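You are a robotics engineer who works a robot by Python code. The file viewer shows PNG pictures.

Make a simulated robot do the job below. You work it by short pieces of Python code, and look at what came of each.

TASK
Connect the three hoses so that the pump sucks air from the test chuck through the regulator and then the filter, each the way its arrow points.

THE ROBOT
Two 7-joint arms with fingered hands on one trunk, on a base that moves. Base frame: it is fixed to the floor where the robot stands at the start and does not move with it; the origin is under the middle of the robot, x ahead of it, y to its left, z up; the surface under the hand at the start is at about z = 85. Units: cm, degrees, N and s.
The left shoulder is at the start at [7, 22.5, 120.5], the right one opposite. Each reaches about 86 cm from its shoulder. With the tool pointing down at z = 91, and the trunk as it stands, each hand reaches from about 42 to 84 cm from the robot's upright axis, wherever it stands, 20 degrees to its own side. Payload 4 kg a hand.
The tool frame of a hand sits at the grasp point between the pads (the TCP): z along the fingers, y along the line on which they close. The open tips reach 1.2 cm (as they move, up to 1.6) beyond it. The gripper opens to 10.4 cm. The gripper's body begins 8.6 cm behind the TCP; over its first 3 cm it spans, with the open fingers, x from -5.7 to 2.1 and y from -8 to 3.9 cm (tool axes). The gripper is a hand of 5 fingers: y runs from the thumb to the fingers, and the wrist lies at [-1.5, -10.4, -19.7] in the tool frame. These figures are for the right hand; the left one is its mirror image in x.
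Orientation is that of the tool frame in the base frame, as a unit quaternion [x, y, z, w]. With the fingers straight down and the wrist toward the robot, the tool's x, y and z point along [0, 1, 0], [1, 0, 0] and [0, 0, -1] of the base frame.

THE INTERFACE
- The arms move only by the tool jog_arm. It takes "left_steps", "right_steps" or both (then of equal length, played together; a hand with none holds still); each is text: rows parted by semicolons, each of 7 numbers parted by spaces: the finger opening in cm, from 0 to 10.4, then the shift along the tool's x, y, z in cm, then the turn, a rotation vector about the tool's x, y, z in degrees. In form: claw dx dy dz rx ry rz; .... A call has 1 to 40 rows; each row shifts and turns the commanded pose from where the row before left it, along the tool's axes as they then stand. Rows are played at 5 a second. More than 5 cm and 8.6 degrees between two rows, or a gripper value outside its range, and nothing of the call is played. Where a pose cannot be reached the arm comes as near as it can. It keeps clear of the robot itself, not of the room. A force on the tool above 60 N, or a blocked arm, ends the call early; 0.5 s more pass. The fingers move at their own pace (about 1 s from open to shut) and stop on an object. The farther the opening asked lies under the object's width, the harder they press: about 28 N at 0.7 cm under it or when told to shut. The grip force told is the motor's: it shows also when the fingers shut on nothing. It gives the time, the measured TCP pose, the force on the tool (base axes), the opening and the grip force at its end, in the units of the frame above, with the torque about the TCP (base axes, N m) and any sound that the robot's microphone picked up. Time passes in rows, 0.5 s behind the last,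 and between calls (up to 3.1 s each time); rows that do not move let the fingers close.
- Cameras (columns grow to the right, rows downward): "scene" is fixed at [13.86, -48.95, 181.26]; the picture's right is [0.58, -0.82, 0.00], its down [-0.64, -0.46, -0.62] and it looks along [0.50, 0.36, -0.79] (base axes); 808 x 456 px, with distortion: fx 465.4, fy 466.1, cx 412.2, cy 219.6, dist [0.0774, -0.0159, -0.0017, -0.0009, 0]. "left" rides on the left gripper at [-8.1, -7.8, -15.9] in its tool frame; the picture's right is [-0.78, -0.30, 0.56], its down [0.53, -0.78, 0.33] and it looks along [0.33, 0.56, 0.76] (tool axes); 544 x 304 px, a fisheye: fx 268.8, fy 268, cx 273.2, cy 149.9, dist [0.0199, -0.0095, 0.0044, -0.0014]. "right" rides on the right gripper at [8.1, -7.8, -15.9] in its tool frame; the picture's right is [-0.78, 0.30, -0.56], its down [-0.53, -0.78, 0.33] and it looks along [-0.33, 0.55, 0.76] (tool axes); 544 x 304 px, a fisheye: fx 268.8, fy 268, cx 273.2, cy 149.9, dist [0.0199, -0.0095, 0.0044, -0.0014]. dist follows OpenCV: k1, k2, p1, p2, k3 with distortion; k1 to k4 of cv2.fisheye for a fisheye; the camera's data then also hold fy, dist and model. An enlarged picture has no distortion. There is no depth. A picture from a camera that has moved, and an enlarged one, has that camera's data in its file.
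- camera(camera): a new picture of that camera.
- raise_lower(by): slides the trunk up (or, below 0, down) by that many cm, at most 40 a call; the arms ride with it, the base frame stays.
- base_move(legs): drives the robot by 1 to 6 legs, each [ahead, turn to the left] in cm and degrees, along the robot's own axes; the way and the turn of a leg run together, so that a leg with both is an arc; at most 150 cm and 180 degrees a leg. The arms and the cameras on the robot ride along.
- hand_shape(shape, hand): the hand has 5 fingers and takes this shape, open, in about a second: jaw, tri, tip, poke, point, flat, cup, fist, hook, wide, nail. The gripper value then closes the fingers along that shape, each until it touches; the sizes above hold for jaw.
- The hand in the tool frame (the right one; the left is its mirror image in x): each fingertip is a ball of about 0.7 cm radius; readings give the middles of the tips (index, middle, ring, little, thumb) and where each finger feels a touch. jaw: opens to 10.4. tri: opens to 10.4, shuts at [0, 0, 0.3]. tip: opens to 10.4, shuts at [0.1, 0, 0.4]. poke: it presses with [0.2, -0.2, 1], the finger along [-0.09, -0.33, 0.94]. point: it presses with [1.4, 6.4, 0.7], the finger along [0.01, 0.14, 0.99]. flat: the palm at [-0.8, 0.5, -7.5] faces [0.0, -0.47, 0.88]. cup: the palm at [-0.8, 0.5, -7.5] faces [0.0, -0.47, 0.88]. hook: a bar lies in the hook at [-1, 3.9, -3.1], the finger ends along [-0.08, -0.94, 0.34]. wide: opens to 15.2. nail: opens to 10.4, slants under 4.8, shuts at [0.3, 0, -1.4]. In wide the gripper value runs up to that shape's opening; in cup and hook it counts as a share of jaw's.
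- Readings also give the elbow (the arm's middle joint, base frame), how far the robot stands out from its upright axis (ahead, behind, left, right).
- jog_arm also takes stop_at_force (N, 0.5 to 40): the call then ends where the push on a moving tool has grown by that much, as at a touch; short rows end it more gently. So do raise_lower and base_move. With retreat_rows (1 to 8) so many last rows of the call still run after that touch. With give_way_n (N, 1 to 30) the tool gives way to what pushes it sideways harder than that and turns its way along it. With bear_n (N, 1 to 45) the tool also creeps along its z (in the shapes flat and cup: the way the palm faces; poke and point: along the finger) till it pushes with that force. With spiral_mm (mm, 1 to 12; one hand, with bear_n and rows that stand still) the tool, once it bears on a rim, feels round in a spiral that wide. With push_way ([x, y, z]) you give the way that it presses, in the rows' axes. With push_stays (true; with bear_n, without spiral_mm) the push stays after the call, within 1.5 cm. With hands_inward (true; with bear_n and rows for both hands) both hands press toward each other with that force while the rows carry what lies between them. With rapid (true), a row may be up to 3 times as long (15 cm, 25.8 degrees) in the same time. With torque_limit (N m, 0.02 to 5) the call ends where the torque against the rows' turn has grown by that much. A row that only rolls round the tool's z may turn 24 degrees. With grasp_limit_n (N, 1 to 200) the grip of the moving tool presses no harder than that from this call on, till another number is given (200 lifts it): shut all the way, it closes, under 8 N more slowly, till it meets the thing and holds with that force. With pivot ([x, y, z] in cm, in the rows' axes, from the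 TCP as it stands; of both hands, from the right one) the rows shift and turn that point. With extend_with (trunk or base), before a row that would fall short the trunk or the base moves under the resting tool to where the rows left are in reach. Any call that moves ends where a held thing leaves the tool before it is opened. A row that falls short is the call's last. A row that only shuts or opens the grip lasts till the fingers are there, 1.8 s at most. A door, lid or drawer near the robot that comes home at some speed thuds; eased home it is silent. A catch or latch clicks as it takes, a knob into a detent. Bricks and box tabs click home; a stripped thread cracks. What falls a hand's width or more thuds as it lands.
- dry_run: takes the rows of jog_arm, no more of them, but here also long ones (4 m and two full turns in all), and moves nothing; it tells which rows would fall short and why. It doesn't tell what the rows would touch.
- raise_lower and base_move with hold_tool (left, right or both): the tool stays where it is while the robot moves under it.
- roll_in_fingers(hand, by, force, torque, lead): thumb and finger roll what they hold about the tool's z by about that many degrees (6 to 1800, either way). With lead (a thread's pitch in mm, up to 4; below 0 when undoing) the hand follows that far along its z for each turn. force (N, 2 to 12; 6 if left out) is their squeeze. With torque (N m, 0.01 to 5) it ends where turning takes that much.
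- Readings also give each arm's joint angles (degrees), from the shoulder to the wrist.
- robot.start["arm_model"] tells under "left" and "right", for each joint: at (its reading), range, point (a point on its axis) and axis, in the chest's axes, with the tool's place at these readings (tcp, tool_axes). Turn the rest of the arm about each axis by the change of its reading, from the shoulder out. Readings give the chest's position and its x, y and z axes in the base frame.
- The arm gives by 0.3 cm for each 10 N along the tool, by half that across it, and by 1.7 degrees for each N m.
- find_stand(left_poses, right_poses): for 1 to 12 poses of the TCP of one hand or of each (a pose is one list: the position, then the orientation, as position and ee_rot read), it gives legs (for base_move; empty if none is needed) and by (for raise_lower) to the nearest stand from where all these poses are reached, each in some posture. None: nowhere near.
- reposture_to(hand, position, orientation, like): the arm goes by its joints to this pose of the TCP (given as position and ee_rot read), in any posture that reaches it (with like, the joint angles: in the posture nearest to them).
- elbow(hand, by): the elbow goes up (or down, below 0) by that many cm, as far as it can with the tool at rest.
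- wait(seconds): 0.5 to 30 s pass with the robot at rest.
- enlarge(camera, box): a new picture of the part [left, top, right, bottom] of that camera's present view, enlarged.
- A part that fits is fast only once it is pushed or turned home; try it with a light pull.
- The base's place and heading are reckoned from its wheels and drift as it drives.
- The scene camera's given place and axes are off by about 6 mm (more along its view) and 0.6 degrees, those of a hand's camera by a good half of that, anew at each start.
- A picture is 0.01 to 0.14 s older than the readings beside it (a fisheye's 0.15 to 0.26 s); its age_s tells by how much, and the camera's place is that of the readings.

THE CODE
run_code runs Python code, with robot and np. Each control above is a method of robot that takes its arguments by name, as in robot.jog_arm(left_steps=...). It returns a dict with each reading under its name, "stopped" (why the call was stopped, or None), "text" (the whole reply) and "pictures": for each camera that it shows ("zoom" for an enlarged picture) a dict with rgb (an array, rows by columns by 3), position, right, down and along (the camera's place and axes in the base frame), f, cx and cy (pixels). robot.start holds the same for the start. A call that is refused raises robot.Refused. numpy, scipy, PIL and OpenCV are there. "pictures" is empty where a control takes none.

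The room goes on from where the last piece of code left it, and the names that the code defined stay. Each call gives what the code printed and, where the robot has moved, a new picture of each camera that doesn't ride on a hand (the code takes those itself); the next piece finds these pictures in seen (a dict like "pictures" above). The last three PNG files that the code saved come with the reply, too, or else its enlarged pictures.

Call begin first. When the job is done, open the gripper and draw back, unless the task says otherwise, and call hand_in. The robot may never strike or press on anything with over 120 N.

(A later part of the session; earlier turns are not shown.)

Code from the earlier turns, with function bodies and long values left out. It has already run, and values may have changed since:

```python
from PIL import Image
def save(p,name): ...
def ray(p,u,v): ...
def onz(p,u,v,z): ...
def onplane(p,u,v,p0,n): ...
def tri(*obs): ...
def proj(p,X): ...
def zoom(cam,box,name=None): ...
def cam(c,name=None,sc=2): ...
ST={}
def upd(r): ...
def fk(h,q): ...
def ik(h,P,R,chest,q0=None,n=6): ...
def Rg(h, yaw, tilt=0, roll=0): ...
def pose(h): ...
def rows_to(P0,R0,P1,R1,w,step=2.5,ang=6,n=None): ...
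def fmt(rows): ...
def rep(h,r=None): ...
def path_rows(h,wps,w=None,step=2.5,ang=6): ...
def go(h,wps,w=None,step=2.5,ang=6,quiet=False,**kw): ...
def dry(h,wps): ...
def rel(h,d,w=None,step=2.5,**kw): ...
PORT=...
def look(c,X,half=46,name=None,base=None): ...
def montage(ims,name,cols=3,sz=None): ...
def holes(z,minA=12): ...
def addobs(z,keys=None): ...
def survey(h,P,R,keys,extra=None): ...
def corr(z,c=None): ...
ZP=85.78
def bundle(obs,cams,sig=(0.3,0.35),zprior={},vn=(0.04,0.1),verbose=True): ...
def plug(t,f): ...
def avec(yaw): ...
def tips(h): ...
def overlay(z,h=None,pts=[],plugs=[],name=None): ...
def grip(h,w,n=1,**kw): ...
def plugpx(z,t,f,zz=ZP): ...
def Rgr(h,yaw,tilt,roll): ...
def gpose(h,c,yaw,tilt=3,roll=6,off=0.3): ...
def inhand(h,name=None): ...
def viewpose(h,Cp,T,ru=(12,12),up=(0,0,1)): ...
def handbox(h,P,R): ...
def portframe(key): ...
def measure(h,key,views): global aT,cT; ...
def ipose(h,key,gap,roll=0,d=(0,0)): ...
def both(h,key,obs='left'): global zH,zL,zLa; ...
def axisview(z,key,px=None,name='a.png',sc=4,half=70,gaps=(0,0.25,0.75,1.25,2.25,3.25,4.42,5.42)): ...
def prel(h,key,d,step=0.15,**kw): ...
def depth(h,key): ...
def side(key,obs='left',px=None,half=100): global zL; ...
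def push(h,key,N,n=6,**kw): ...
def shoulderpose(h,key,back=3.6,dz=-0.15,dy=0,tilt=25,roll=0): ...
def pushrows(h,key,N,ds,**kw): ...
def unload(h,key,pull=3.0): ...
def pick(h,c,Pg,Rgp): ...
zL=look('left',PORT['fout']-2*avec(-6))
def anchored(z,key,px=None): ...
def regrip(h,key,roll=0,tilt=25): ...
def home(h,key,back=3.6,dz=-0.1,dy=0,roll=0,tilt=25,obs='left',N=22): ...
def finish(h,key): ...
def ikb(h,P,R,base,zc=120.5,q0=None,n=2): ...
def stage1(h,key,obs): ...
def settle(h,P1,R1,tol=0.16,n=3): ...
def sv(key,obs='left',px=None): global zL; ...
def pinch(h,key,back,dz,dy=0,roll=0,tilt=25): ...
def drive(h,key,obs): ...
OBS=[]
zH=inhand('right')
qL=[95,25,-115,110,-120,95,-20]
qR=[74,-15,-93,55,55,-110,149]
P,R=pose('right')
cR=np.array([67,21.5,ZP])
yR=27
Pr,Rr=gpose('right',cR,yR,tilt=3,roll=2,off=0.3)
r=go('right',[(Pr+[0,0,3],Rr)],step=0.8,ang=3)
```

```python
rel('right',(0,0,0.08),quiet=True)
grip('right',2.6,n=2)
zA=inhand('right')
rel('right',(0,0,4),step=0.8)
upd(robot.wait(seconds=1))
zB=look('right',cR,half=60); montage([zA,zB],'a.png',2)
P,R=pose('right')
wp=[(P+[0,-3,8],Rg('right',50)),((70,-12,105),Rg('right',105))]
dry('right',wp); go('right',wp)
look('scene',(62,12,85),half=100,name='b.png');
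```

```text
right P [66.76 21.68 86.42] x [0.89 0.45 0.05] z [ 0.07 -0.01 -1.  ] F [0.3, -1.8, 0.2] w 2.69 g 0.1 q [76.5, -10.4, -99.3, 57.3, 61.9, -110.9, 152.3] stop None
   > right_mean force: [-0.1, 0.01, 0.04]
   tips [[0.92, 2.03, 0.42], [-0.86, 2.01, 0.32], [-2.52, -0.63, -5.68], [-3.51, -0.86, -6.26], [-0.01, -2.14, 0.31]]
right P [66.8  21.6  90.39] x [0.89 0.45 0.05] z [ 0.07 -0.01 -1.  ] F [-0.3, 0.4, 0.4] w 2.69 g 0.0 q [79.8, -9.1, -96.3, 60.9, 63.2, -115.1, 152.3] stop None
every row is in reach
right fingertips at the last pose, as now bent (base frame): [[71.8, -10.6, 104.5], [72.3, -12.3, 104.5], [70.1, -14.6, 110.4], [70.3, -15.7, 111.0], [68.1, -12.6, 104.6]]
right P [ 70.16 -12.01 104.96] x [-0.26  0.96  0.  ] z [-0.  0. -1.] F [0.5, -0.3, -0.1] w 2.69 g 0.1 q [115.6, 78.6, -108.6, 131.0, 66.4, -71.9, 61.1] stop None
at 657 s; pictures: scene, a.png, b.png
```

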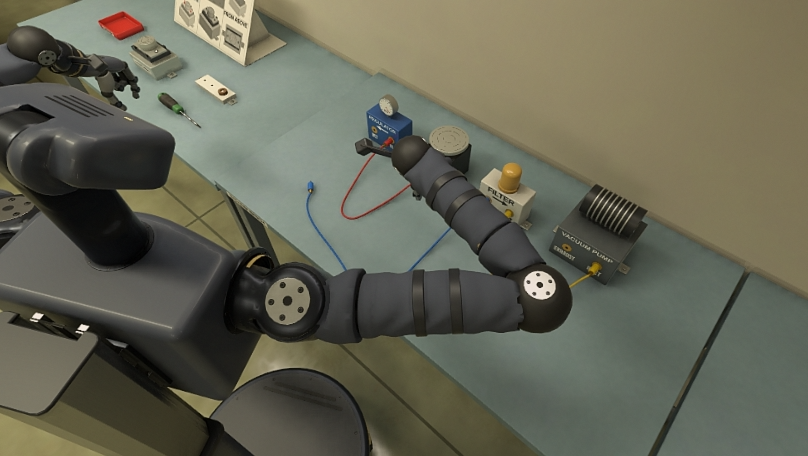

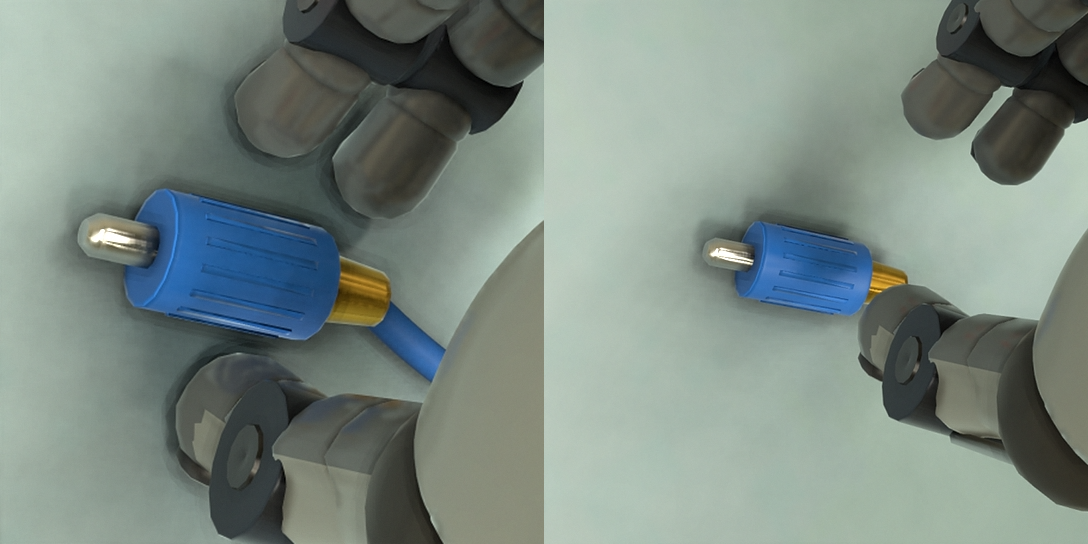

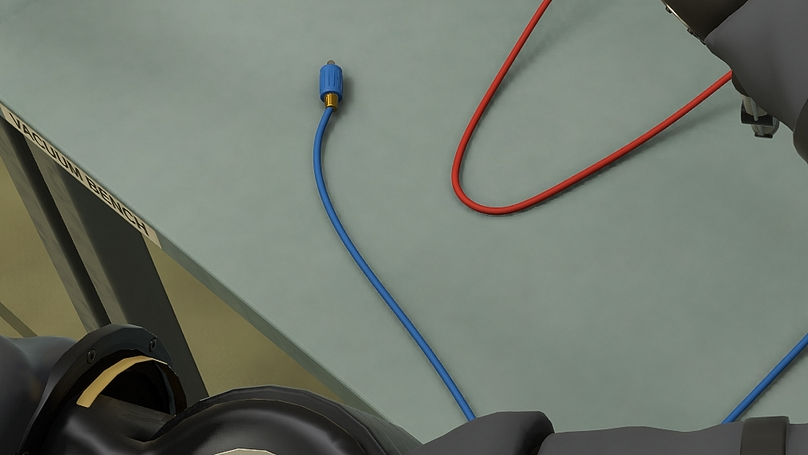

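```python
cb,yb=plugpx(zB,(717-544,252),(906-544,285))
for base in [(16.3,0.9,20),(22,3,10),(22,3,0),(20,2,0),(22,3,-8),(17,1,0)]:
    print(base)
    print('   pick',ikb('left',(cb[0],cb[1],86.2),Rgr('left',yb,3,2),base,q0=[90,10,-118,65,-82,102,0],n=1),ikb('left',(cb[0],cb[1],93),Rgr('left',yb,3,2),base,q0=[90,10,-118,65,-82,102,0],n=1))
    print('   ins ',ikb('left',(90.5,19.3,90.5),Rg('left',-4,3,-15),base,q0=[90,20,-110,70,-95,90,-35],n=1),ikb('left',(88.5,19.3,90.3),Rg('left',-6,25,-10),base,q0=[90,20,-110,70,-95,90,-35],n=1))
```

```text
plug [67.2  22.24 85.78] 43.8 len 4.21
(16.3, 0.9, 20)
   pick (0.0, [83, -12, -114, 43, -88, 107, -11], 8) (0.0, [94, -10, -118, 50, -77, 109, -10], 6)
   ins  (7.74, [82, -23, -90, 9, -117, 76, -77], 0) (0.81, [78, -23, -91, 14, -131, 67, -59], 0)
(22, 3, 10)
   pick (0.0, [92, 7, -121, 78, -76, 99, 12], 16) (0.0, [102, 7, -123, 83, -67, 101, 11], 14)
   ins  (0.17, [83, -17, -97, 8, -108, 84, -75], 6) (0.0, [88, 6, -109, 66, -120, 79, -28], 29)
(22, 3, 0)
   pick (0.0, [93, 21, -122, 89, -76, 97, 18], 18) (0.0, [104, 22, -124, 94, -68, 99, 18], 16)
   ins  (0.0, [88, 12, -105, 47, -101, 87, -55], 28) (0.0, [90, 22, -111, 79, -120, 81, -20], 34)
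(20, 2, 0)
   pick (0.0, [93, 21, -122, 85, -77, 98, 14], 17) (0.0, [103, 22, -124, 89, -69, 100, 14], 15)
   ins  (0.0, [86, 8, -103, 36, -103, 86, -62], 29) (0.0, [89, 21, -110, 74, -120, 80, -25], 35)
(22, 3, -8)
   pick (0.0, [93, 34, -121, 97, -78, 97, 23], 18) (0.0, [104, 35, -124, 102, -70, 100, 23], 15)
   ins  (0.0, [90, 27, -107, 61, -101, 87, -48], 28) (0.0, [90, 35, -111, 88, -122, 84, -16], 31)
(17, 1, 0)
   pick (0.0, [92, 20, -122, 77, -78, 99, 8], 16) (0.0, [102, 21, -124, 82, -71, 102, 8], 13)
   ins  (0.57, [83, -5, -100, 7, -104, 82, -78], 5) (0.0, [87, 19, -108, 64, -120, 77, -31], 38)
at 657 s; pictures: none, as the robot has not moved
```

```python
r=upd(robot.base_move(legs=[[0,-10],[5.8,0],[0,-13]])); print(r['stopped'],r['robot x, y, heading']); rep('left'); rep('right')
upd(robot.hand_shape(shape='tri',hand='left')); grip('left',2.6,n=4,grasp_limit_n=200)
OBS3=OBS; OBS=[]; allz=[]
for P,yaw,t in [((76,27,99),-80,5),((77,22,97),-50,15),((74,16,98),-20,20)]:
    p,o=survey('left',np.array(P),Rg('left',yaw,t),['rout']); allz.append(p); rep('left')
C,X=bundle([o for o in OBS if o[0]=='rout'],[],zprior={'rout':90.0},vn=(0.07,0.1)); print(X['rout']-PORT['rout'])
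dP=X['rout']-PORT['rout']; PORT['rout']=X['rout']; PORT['rin']=PORT['rin']+dP
Pg,Rgp=gpose('left',cb,yb,tilt=3,roll=2,off=0.3)
wpB=[((70,21,95),Rg('left',10,8)),(Pg+[0,0,6],Rgp),(Pg+[0,0,2.5],Rgp)]
dry('left',wpB+[(Pg,None)])
```

```text
None [22.13, 2.33, -3.2]
left P [ 75.96  41.72 108.1 ] x [0.05 1.   0.  ] z [ 0. -0. -1.] F [1.3, -0.5, -0.1] w 3.34 g 0.2 q [75.1, 82.5, -60.6, 108.0, -103.3, 70.9, -153.6] stop None
right P [ 66.58 -31.03 104.97] x [0.13 0.99 0.  ] z [-0.01  0.   -1.  ] F [0.0, 0.3, -0.6] w 2.69 g 0.1 q [115.4, 78.5, -108.5, 131.1, 66.3, -72.1, 61.3] stop None
left P [ 76.    41.75 108.07] x [ 0.05  1.   -0.  ] z [ 0. -0. -1.] F [-0.5, -0.4, 0.1] w 2.51 g 0.0 q [75.1, 82.5, -60.6, 108.0, -103.3, 70.9, -153.6] stop None
   > left_mean force: [0.04, -0.21, -0.13]
   tips [[-0.96, 1.98, 0.44], [0.86, 2.01, 0.43], [2.53, -0.7, -5.47], [3.56, -0.73, -6.11], [-0.07, -2.1, 0.31]]
left P [76.11 26.91 99.08] x [-0.17  0.98 -0.09] z [ 0.01 -0.09 -1.  ] F [1.5, 0.4, -0.2] w 2.52 g 0.2 q [66.8, 66.1, -66.5, 121.0, -128.8, 77.3, -110.9] stop None
left P [77.03 22.06 96.89] x [-0.62  0.74 -0.26] z [ 0.17 -0.2  -0.97] F [-0.3, 0.7, -0.8] w 2.52 g 0.0 q [63.4, 52.7, -68.7, 121.7, -143.7, 95.6, -71.5] stop None
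left P [73.9  16.03 98.04] x [-0.88  0.33 -0.34] z [ 0.32 -0.12 -0.94] F [0.0, -0.5, 0.0] w 2.52 g 0.1 q [83.1, 35.0, -90.7, 119.2, -129.6, 115.7, -23.3] stop None
rms cm 0.005127113211145493 chi2 1.983424140604325 dof 4
rout [92.18 19.08 90.  ] [0.08 0.06 0.04]
[ 0.01  0.03 -0.  ]
every row is in reach
left fingertips at the last pose, as now bent (base frame): [[66.4, 23.9, 85.8], [65.1, 22.7, 85.7], [65.7, 19.3, 91.4], [65.0, 18.4, 91.9], [68.6, 20.4, 85.7]]
at 670 s; pictures: scene, 973_zoom.png, 977_zoom.png, 981_zoom.png
```

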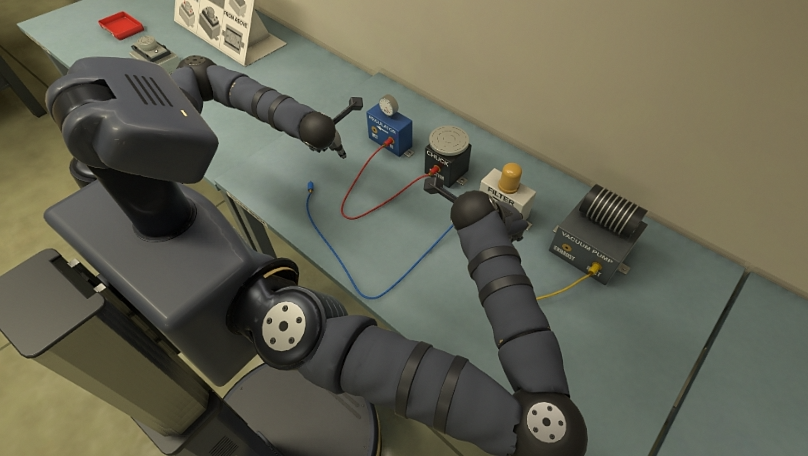

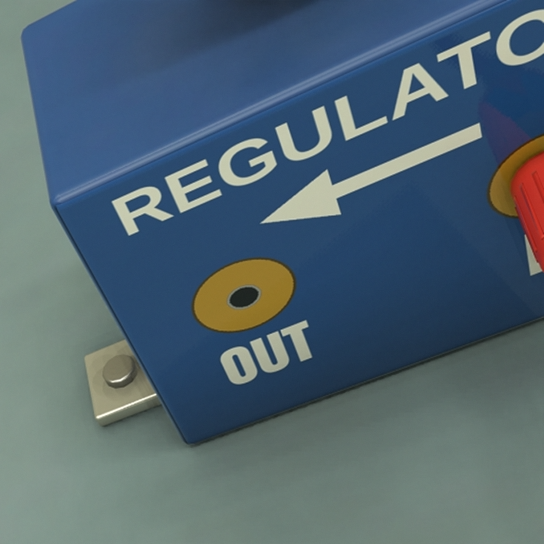

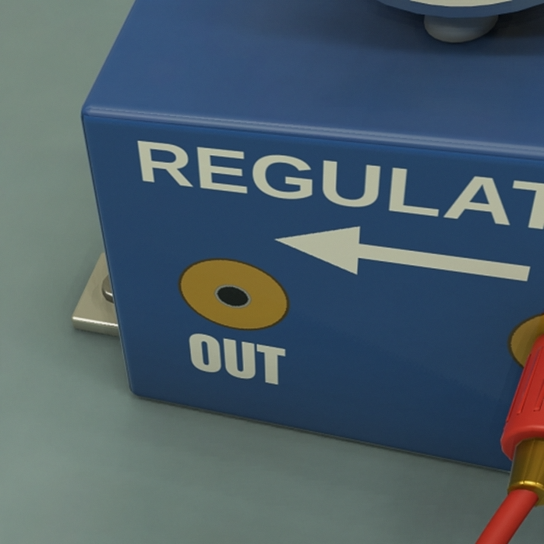

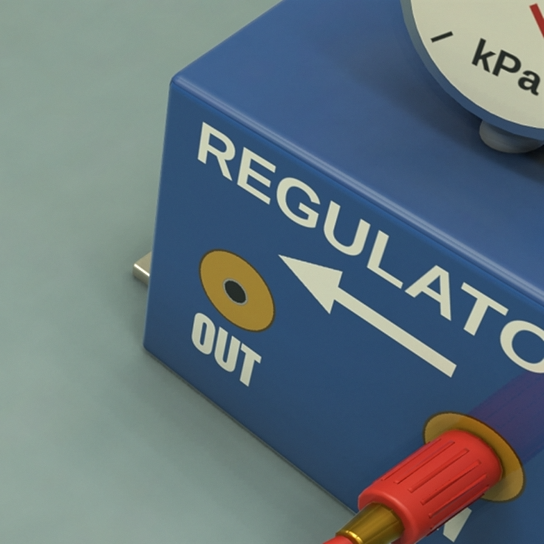

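```python
go('left',wpB,step=1.5,ang=5)
upd(robot.wait(seconds=0.5))
z=look('left',cb); overlay(z,'left',plugs=[(cb,avec(yb))],name='a.png');
```

```text
left P [67.13 21.83 88.58] x [-0.72 -0.69 -0.04] z [ 0.01  0.06 -1.  ] F [0.0, -0.1, -0.2] w 2.52 g 0.1 q [94.3, 29.5, -118.3, 95.7, -76.9, 100.8, 21.2] stop None
at 674 s; pictures: scene, a.png
```

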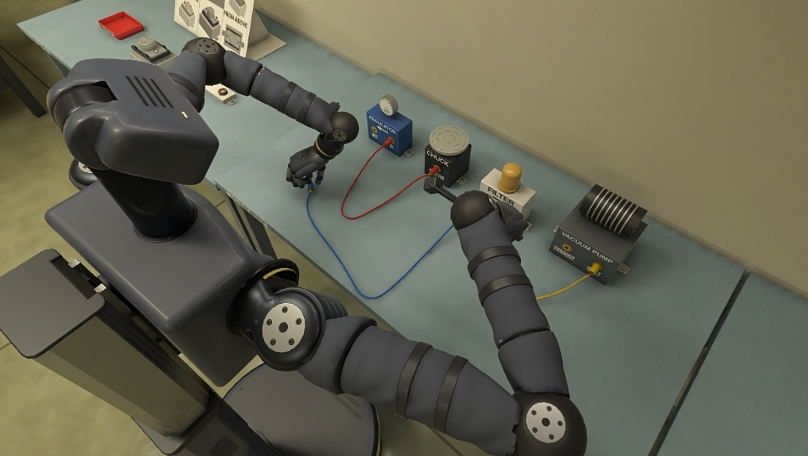

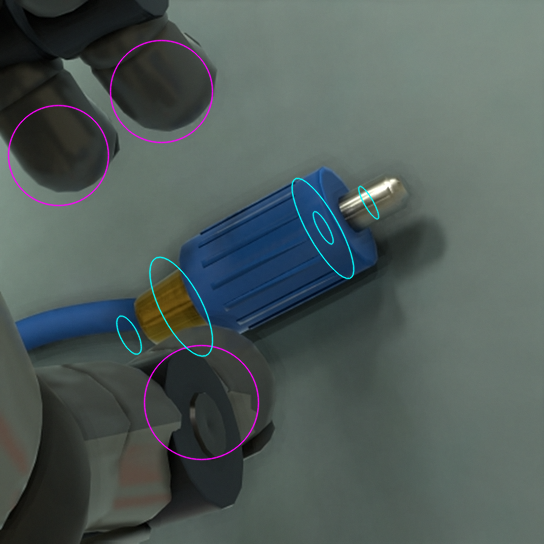

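```python
cb,yb=plugpx(z,(391,193),(150,320))
Pg,Rgp=gpose('left',cb,yb,tilt=3,roll=2,off=0.4)
go('left',[(Pg+[0,0,2.0],Rgp)],quiet=True)
zC=pick('left',cb,Pg,Rgp)
```

```text
plug [67.48 22.51 85.78] 42.6 len 4.09
left P [67.25 22.15 86.21] x [-0.73 -0.68 -0.05] z [ 0.02  0.06 -1.  ] F [0.4, 0.8, 0.8] w 2.61 g 0.1 q [93.1, 28.1, -121.2, 94.3, -78.4, 97.5, 20.1] stop stopped in row 9 (left hand): the force on the tool changed by as much as was asked; the commanded pose now lies on the row's line, as far along as the tool got
   > left_touch: [-, -, -, -, [-0.38, -2.38, 1.16]]
   > stopped in row 9 (left hand): the force on the tool changed by as much as was asked; the commanded pose now lies on the row's line, as far along as the tool got
left P [67.31 22.08 86.37] x [-0.73 -0.68 -0.06] z [ 0.02  0.06 -1.  ] F [0.9, -0.5, 4.2] w 0.95 g 2.8 q [93.1, 28.3, -121.2, 94.3, -78.6, 97.4, 20.1] stop None
   > left_mean force: [0.31, -0.03, 2.27]
   > left_touch: [[-0.93, 0.58, 0.49], [0.78, 0.42, 0.46], -, -, [-0.08, -1.21, 0.61]]
   tips [[-0.95, 1.05, 0.42], [0.93, 1.09, 0.46], [2.48, -0.59, -5.98], [3.66, -0.71, -6.57], [0.01, -1.45, 0.29]]
left P [67.3  22.06 86.36] x [-0.73 -0.68 -0.05] z [ 0.02  0.06 -1.  ] F [-0.3, 0.3, 2.4] w 0.88 g 7.9 q [93.0, 28.2, -121.2, 94.2, -78.5, 97.5, 20.0] stop None
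   > left_mean force: [0.24, -0.34, 3.01]
   > left_touch: [[-0.95, 0.51, 0.43], [0.76, 0.64, 0.54], -, -, [0.07, -0.89, 0.4]]
   tips [[-0.95, 1.05, 0.42], [0.93, 1.09, 0.46], [2.49, -0.46, -6.54], [3.7, -0.52, -6.96], [0.05, -1.35, 0.29]]
left P [67.35 22.07 88.25] x [-0.73 -0.68 -0.05] z [ 0.02  0.06 -1.  ] F [0.2, -0.2, -0.6] w 0.88 g 7.9 q [95.1, 29.0, -120.2, 95.6, -77.2, 99.3, 20.3] stop None
   > left_touch: [[-0.88, 0.59, 0.58], [0.79, 0.57, 0.51], -, -, [0.0, -0.92, 0.38]]
[[-0.95, 1.05, 0.42], [0.93, 1.09, 0.46], [2.49, -0.46, -6.54], [3.7, -0.52, -6.96], [-0.03, -1.35, 0.25]]
at 682 s; pictures: scene, a.png
```

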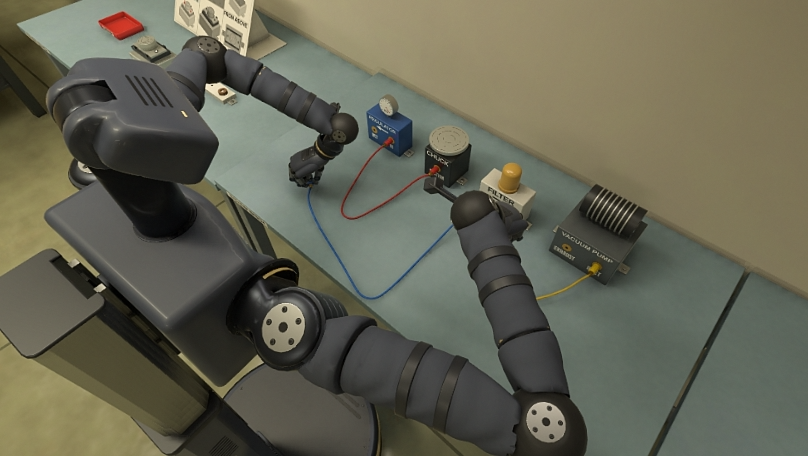

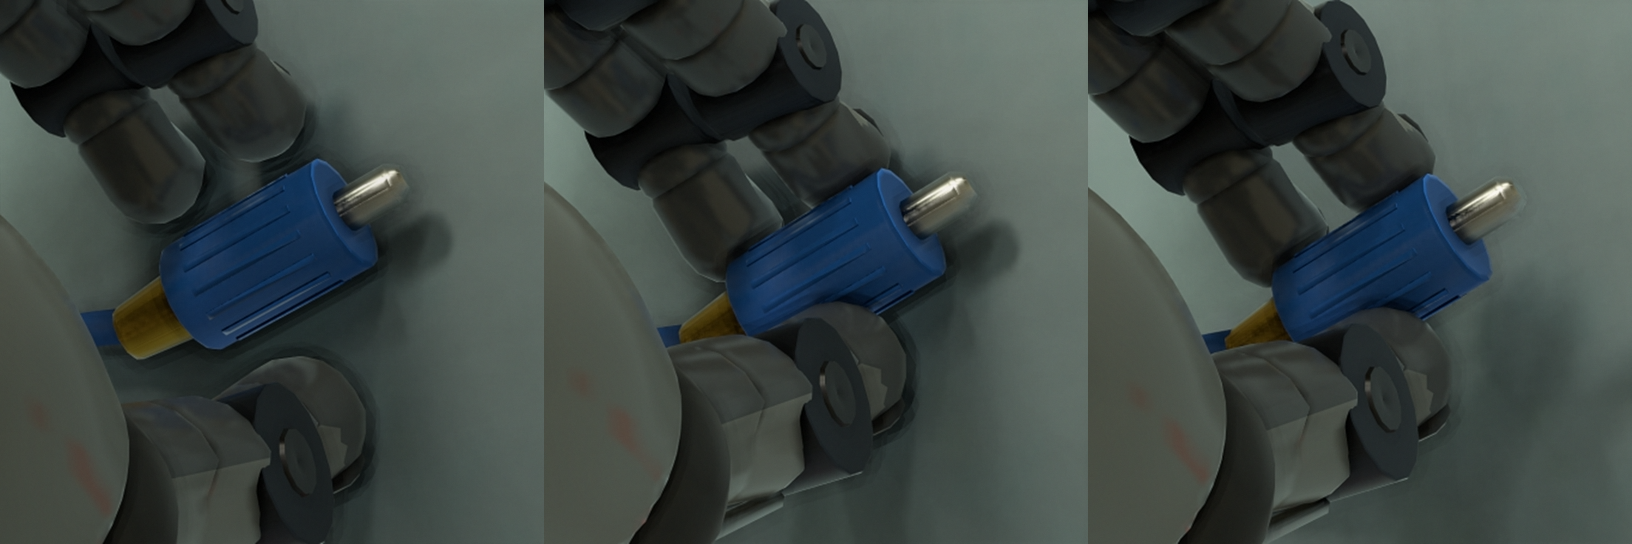

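```python
aT=np.array([-1,0.0,0.06]); aT/=np.linalg.norm(aT); cT=np.array([-0.35,-0.15,0.6]); ROLL=-15
P,R=pose('left'); Pi,Ri=ipose('left','rout',3,ROLL)
wp=[(P+[2,0,7],None),(Pi+[-2,1.5,4],Ri),(Pi+[-0.5,0,0.3],None),(Pi,None)]
dry('left',wp+[ipose('left','rout',-1,ROLL)])
go('left',wp,step=1.0,ang=4)
Pv,Rv=viewpose('right',(74,-16,106.5),(90.2,19.3,90),ru=(0,13))
print(Pv,handbox('right',Pv,Rv),handbox('left',*pose('left')),ST['left_elbow'])
wpR=[((66,-18,106),Rv),(Pv+[-3,-6,6],None),(Pv,None)]
dry('right',wpR)
```

```text
every row is in reach
left fingertips at the last pose, as now bent (base frame): [[91.6, 20.4, 89.7], [89.8, 20.6, 89.6], [87.9, 21.1, 96.5], [86.6, 21.3, 97.0], [90.5, 18.1, 90.4]]
left P [86.49 19.98 90.31] x [-0.99  0.09 -0.05] z [ 0.03 -0.26 -0.97] F [-0.1, 0.4, 1.0] w 0.98 g 7.8 q [94.9, 25.1, -115.3, 71.3, -96.4, 83.0, -44.2] stop None
   > left_touch: [[-0.9, 0.61, 0.5], [0.83, 0.64, 0.59], -, -, [0.01, -0.93, 0.43]]
[74.36 -0.05 95.34] (array([ 67.21, -15.35,  88.45]), array([ 86.34,   4.11, 100.37]), 'wrist', array([ 72.3 , -22.12,  97.96])) (array([79.68, 12.94, 87.07]), array([ 89.66,  30.95, 104.62]), 'wrist', array([ 83.4 ,  15.19, 111.9 ])) [61.7, 34.62, 122.25]
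every row is in reach
right fingertips at the last pose, as now bent (base frame): [[76.2, 1.2, 96.1], [76.0, 0.9, 94.4], [75.7, -5.8, 93.9], [75.7, -6.5, 92.9], [72.4, -0.5, 95.8]]
at 688 s; pictures: scene
```

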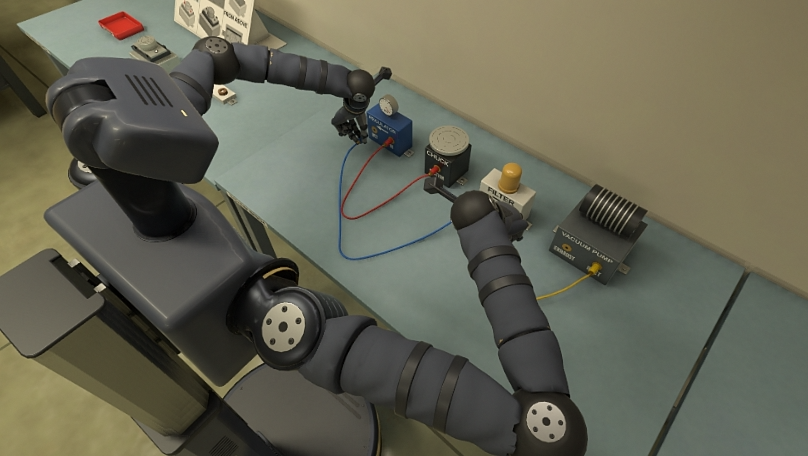

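```python
go('right',wpR,step=2.5,ang=7,stop_at_force=10); print(ST['right_elbow'])
both('left','rout',obs='right')
zS=look('scene',PORT['rout']-3*avec(-6),half=67,name='c.png')
```

```text
right P [74.3   0.02 95.43] x [0.08 0.18 0.98] z [-0.39  0.91 -0.14] F [0.3, 0.5, 0.3] w 2.69 g 0.0 q [47.7, 37.5, -66.1, 85.9, 137.7, -35.4, 6.3] stop None
[47.88, -40.64, 102.63]
pred L [[257. 329.]
 [184. 458.]] pred H [[424. 196.]
 [157. 345.]]
at 704 s; pictures: scene, a.png, b.png, c.png
```

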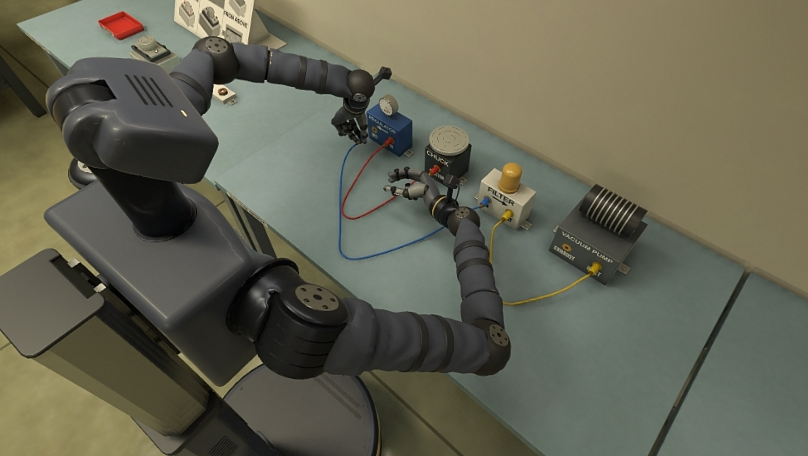

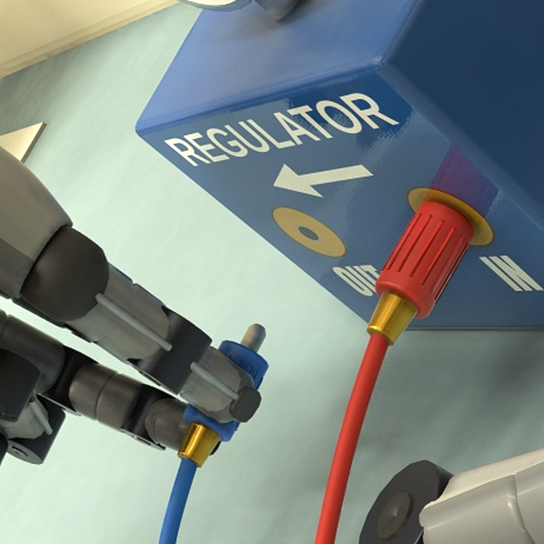

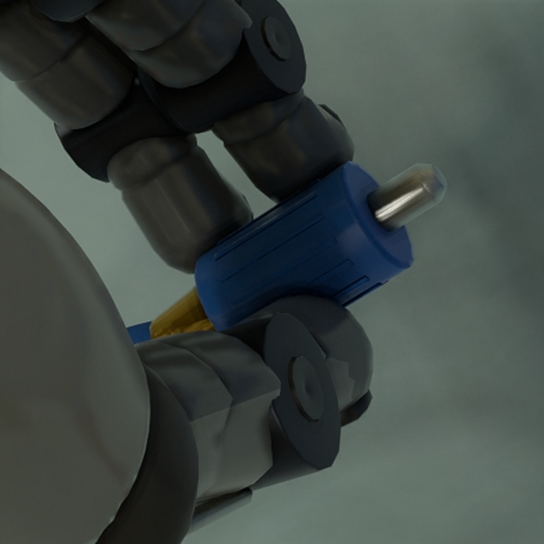

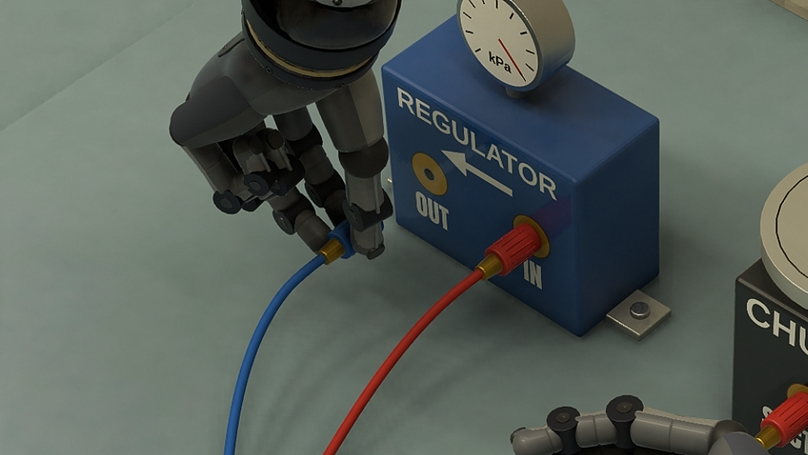

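```python
zLa=anchored(zL,'rout',px=(308,232.5)); zSa=anchored(zS,'rout',px=(429.5,174))
SH={'right':np.array([zLa['cx']-zL['cx'],zLa['cy']-zL['cy']]),'scene':np.array([zSa['cx']-zS['cx'],zSa['cy']-zS['cy']])}
measure('left','rout',[(zLa,(256,333),(191,458)),(corr(zH),(426,184),(160,339))])
print('tail by scene+side',portframe('rout').T@(tri((zLa,191,458),(zSa,324,257))[0]-PORT['rout']),'by hand+side',portframe('rout').T@(tri((zLa,191,458),(corr(zH),160,339))[0]-PORT['rout']))
go('left',[ipose('left','rout',2.5,ROLL),ipose('left','rout',0.7,ROLL)],step=0.4,ang=3,stop_at_force=3); depth('left','rout')
im1=sv('rout','right'); im2=sv('rout','scene'); montage([im1,im2],'a.png',2)
```

```text
anchor rout [-0.04  0.3 ]
anchor rout [-0.72 -1.  ]
tip apex rel port (in,left,up) [-2.97  0.11 -0.14] res [0.04 0.04] [0.15 0.15] len 4.07 yaw err 1.2 pitch 0.1
in tool c [-0.5  -0.13  0.55] a [-1.    0.02  0.05]
tail by scene+side [-7.21 -0.09 -0.23] by hand+side [-7.29  0.01 -0.15]
left P [88.9  19.69 90.45] x [-0.99  0.11 -0.05] z [ 0.02 -0.27 -0.96] F [-0.5, -0.1, -0.3] w 0.99 g 8.4 q [93.7, 22.1, -114.4, 63.5, -95.6, 82.4, -50.0] stop None
   > left_touch: [[-0.86, 0.63, 0.48], [0.8, 0.56, 0.48], -, -, [0.06, -0.88, 0.37]]
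   apex rel port [-0.55 -0.01 -0.03] F [-0.49 -0.15 -0.3 ] tips [[-0.91, 1.11, 0.41], [0.91, 1.13, 0.45], [-0.03, -1.35, 0.25]]
anchor rout [-0.04  0.3 ]
crop origin 180 181 scale 4
anchor rout [-0.72 -1.  ]
crop origin 294 100 scale 4
at 707 s; pictures: scene, a.png
```

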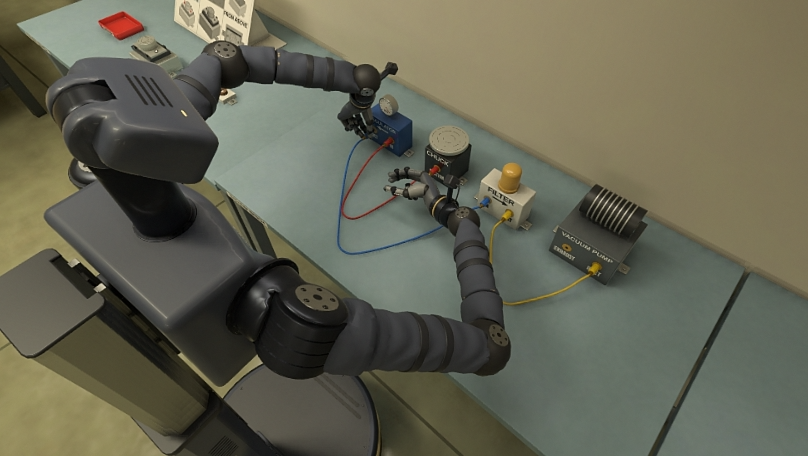

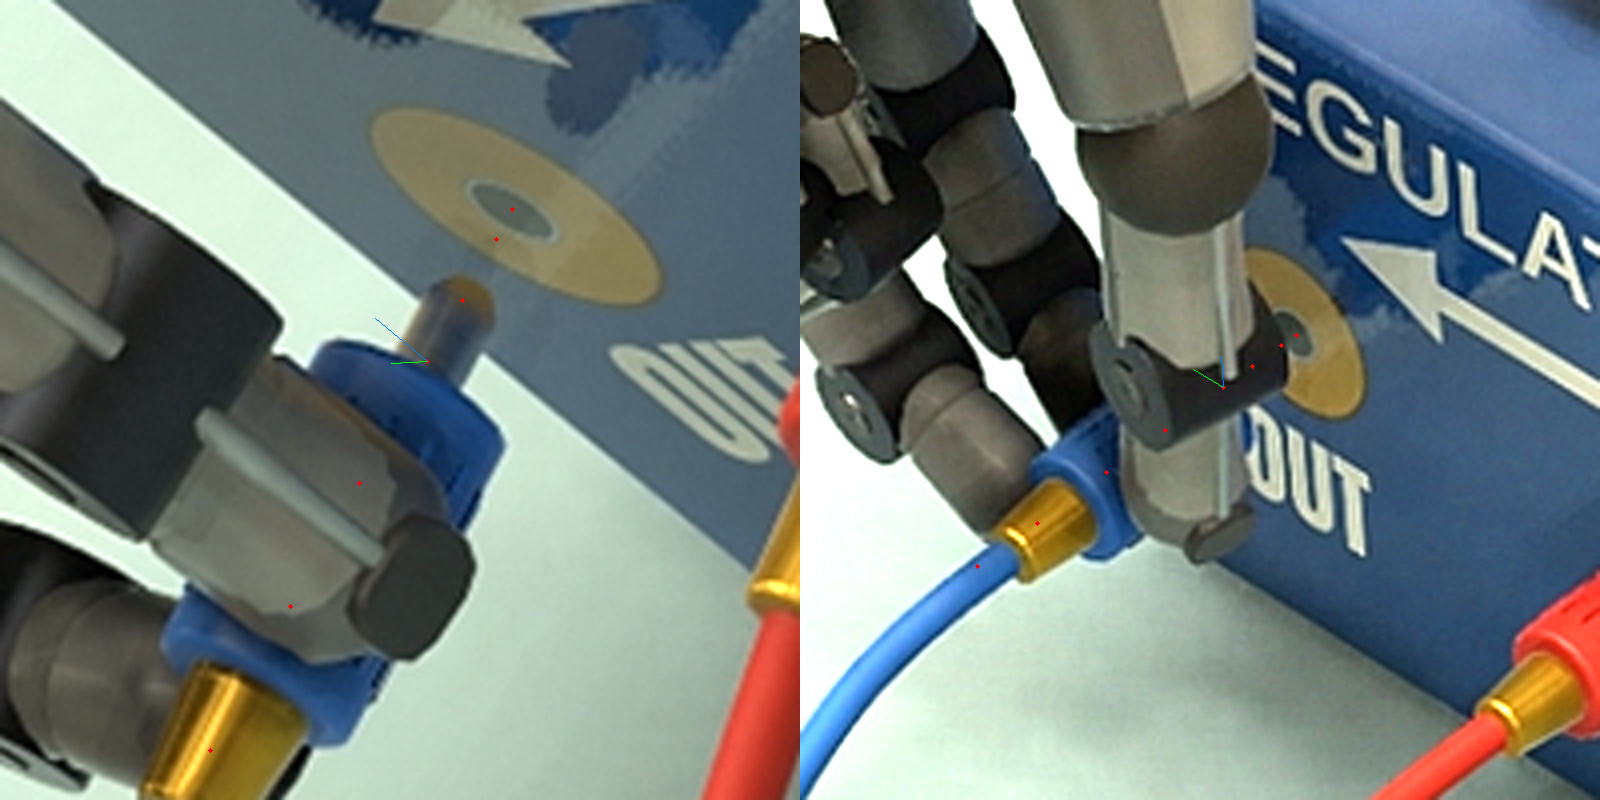

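```python
prel('left','rout',(0.2,0.04,0.03),quiet=True)
prel('left','rout',(1.2,0,0),step=0.1,stop_at_force=3.5); depth('left','rout')
Image.fromarray(sv('rout','right')).save('a.png')
```

```text
left P [89.77 19.77 90.5 ] x [-0.99  0.11 -0.05] z [ 0.02 -0.27 -0.96] F [-1.3, 0.5, -0.5] w 0.99 g 7.6 q [93.1, 20.6, -114.1, 59.7, -95.3, 82.3, -52.2] stop stopped in row 12 (left hand): the force on the tool changed by as much as was asked; the commanded pose now lies on the row's line, as far along as the tool got
   > left_touch: [[-0.85, 0.62, 0.46], [0.81, 0.62, 0.5], -, -, [0.06, -0.79, 0.41]]
   > stopped in row 12 (left hand): the force on the tool changed by as much as was asked; the commanded pose now lies on the row's line, as far along as the tool got
   apex rel port [0.31 0.16 0.03] F [-1.35  0.36 -0.5 ] tips [[-0.91, 1.11, 0.41], [0.91, 1.13, 0.45], [0.04, -1.39, 0.37]]
anchor rout [-0.04  0.3 ]
crop origin 181 181 scale 4
at 711 s; pictures: scene, a.png
```

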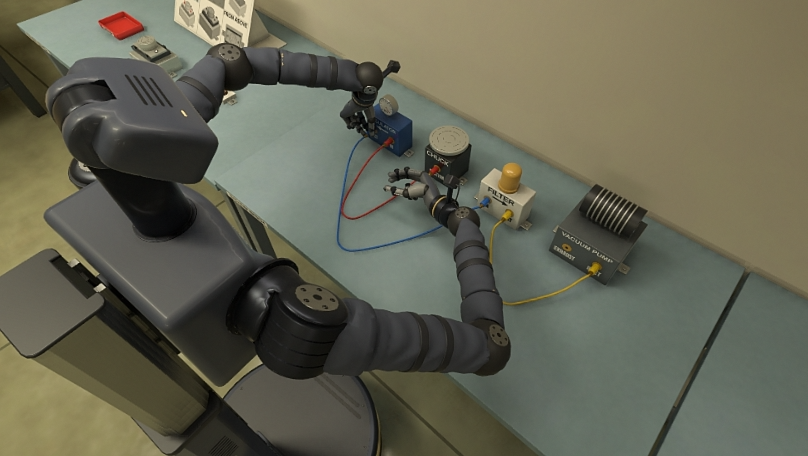

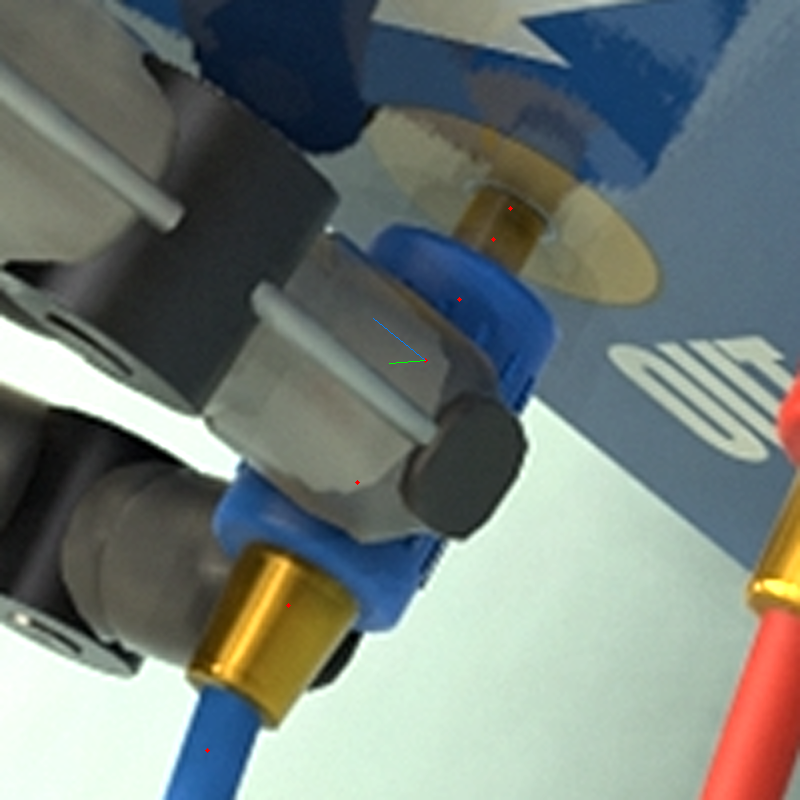

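```python
stage1('left','rout','right'); print(ST['left_torque'])
Ps,Rs=shoulderpose('left','rout',back=3.5,dz=-0.05,roll=-10); P,R=pose('left')
dry('left',[(P+[-2,0,3.5],None),(Ps+[0,0.6,4.5],Rs),(Ps,None),(Ps+[1.5,0,0],None)])
```

```text
left P [90.22 19.68 90.53] x [-0.99  0.11 -0.05] z [ 0.02 -0.26 -0.96] F [-7.1, 0.5, -0.6] w 0.84 g 14.4 q [92.7, 19.7, -113.9, 57.6, -95.0, 82.4, -53.4] stop None
   > left_mean force: [-7.53, 1.5, -0.15]
   > left_touch: [[-0.89, 0.56, 0.51], [1.03, 0.51, 0.61], -, -, [0.09, -0.89, 0.43]]
  tips [[-0.84, 1.08, 0.44], [0.04, -1.39, 0.37]]
   apex rel port [0.76 0.12 0.05] F [-7.11 -0.24 -0.6 ] tips [[-0.84, 1.08, 0.44], [1.06, 0.98, 0.38], [0.04, -1.39, 0.37]]
left P [90.41 19.69 90.6 ] x [-0.99  0.11 -0.05] z [ 0.01 -0.26 -0.96] F [-11.3, 1.7, 0.0] w 0.78 g 17.8 q [92.5, 19.3, -113.8, 56.7, -94.9, 82.6, -54.0] stop None
   > left_mean force: [-11.27, 2.11, 0.07]
   > left_touch: [[-0.79, 0.64, 0.5], [0.98, 0.5, 0.6], -, -, [0.09, -0.79, 0.38]]
  tips [[-0.84, 1.08, 0.44], [0.1, -1.33, 0.21]]
   apex rel port [0.95 0.15 0.11] F [-11.42   0.51   0.  ] tips [[-0.84, 1.08, 0.44], [1.06, 0.98, 0.38], [0.1, -1.33, 0.21]]
anchor rout [-0.04  0.3 ]
crop origin 181 182 scale 4
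  F [-10.6    1.54   0.17] g 18.2
  F [-4.62 -0.65 -0.04] g 12.1
  F [-2.42 -0.51 -0.42] g 12.1
  F [ 1.5  -0.37  0.06] g 12.4
anchor rout [-0.04  0.3 ]
crop origin 181 181 scale 4
[-0.01, 0.0, 0.02]
every row is in reach
left fingertips at the last pose, as now bent (base frame): [[90.9, 20.4, 90.0], [89.5, 20.4, 89.3], [85.0, 20.4, 95.1], [83.7, 20.5, 95.1], [90.0, 18.0, 90.2]]
at 724 s; pictures: scene, a.png
```

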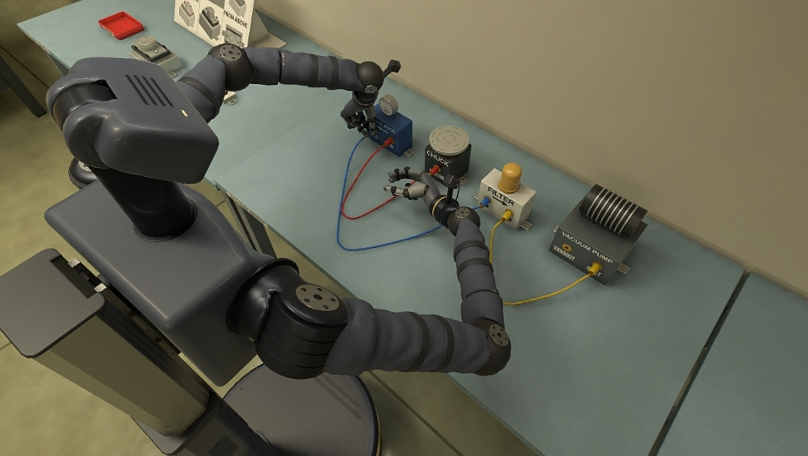

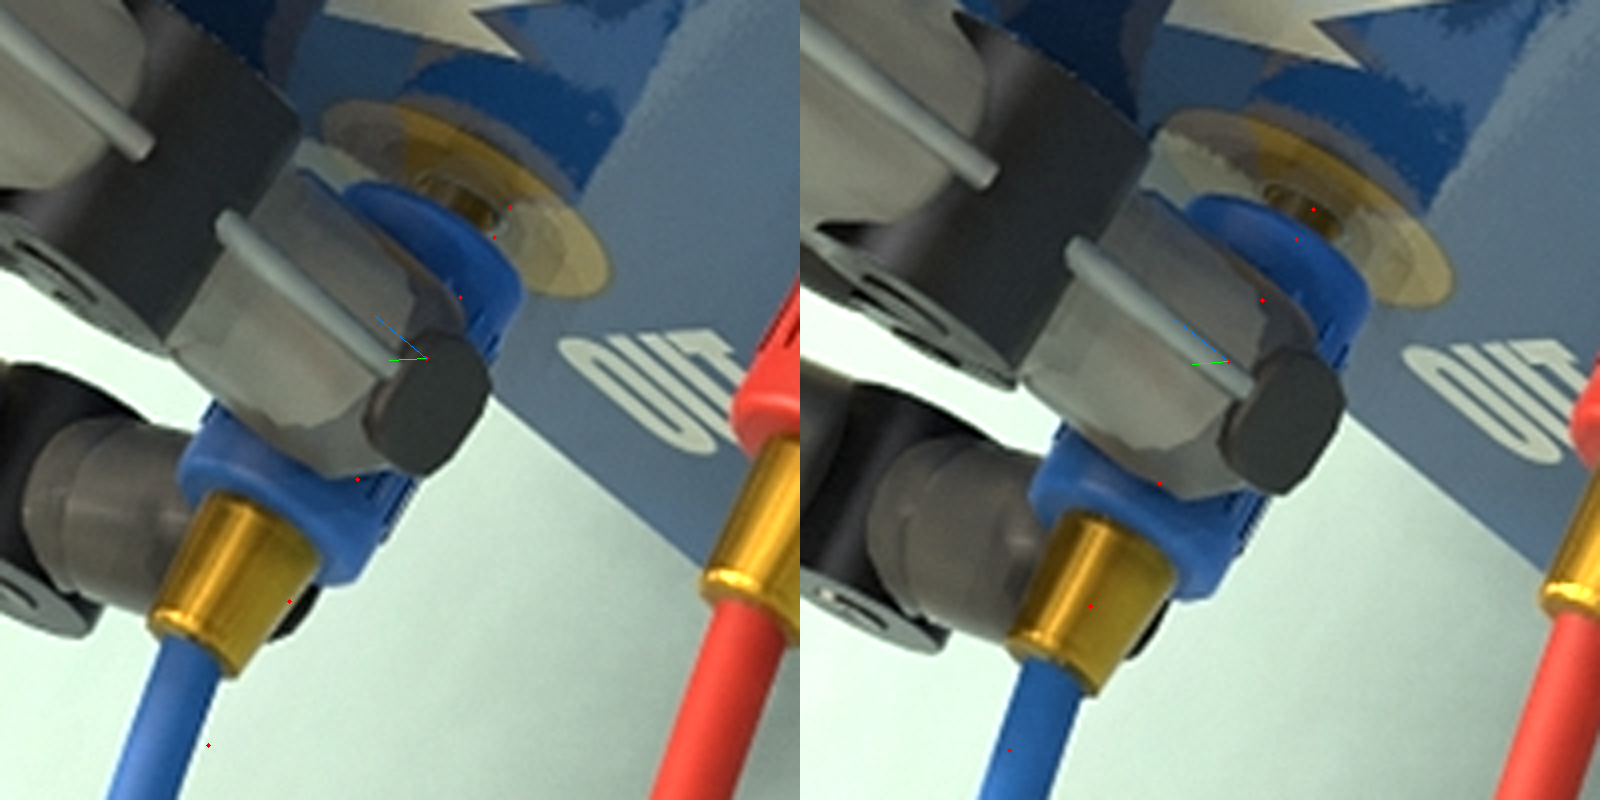

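```python
z=regrip('left','rout',roll=-10)
im0=overlay(z,'left',plugs=[(PORT['rout']-1.55*avec(-6),avec(-6))]); im1=sv('rout','right')
z=pinch('left','rout',3.6,0.1,roll=-10)
montage([im0,z],'a.png',2); montage([im1,sv('rout','right')],'b.png',2)
```

```text
left P [90.12 19.72 90.52] x [-0.99  0.11 -0.05] z [ 0.02 -0.27 -0.96] F [-0.7, -0.5, -1.0] w 3.14 g 0.1 q [92.9, 20.3, -113.8, 58.8, -95.3, 82.3, -52.7] stop None
   > left_mean force: [0.17, -0.18, 0.17]
   tips [[-0.9, 2.36, 0.51], [0.89, 2.32, 0.37], [2.54, -0.73, -5.57], [3.56, -0.75, -6.21], [0.01, -2.44, 0.31]]
left P [88.52 20.38 94.79] x [-0.91  0.02 -0.42] z [ 0.4  -0.2  -0.89] F [-0.5, 0.6, -0.5] w 3.05 g 0.1 q [100.2, 29.2, -117.7, 87.0, -113.5, 80.3, -19.3] stop None
   > left_mean force: [0.03, 0.15, -0.05]
   tips [[0.05, 2.35, 0.39], [0.87, -0.4, -4.65], [2.48, -0.7, -5.54], [3.56, -0.75, -6.21], [0.02, -2.39, 0.28]]
anchor rout [-0.04  0.3 ]
crop origin 182 181 scale 4
settled [-0.01 -0.12 -0.06]
left P [88.39 19.44 90.29] x [-0.91  0.02 -0.42] z [ 0.4  -0.2  -0.89] F [0.1, 0.4, 0.7] w 0.45 g 4.6 q [95.3, 26.9, -118.8, 84.5, -116.5, 77.8, -16.3] stop None
   > left_mean force: [-0.61, 0.59, 0.09]
   > left_touch: [[-0.3, 0.47, 0.47], -, -, -, [-0.02, -0.38, 0.31]]
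   tips [[-0.09, 0.9, 0.44], [0.91, -0.32, -5.39], [2.48, -0.64, -6.19], [3.56, -0.65, -6.77], [-0.1, -1.0, 0.36]]
anchor rout [-0.04  0.3 ]
crop origin 183 181 scale 4
at 738 s; pictures: scene, a.png, b.png
```

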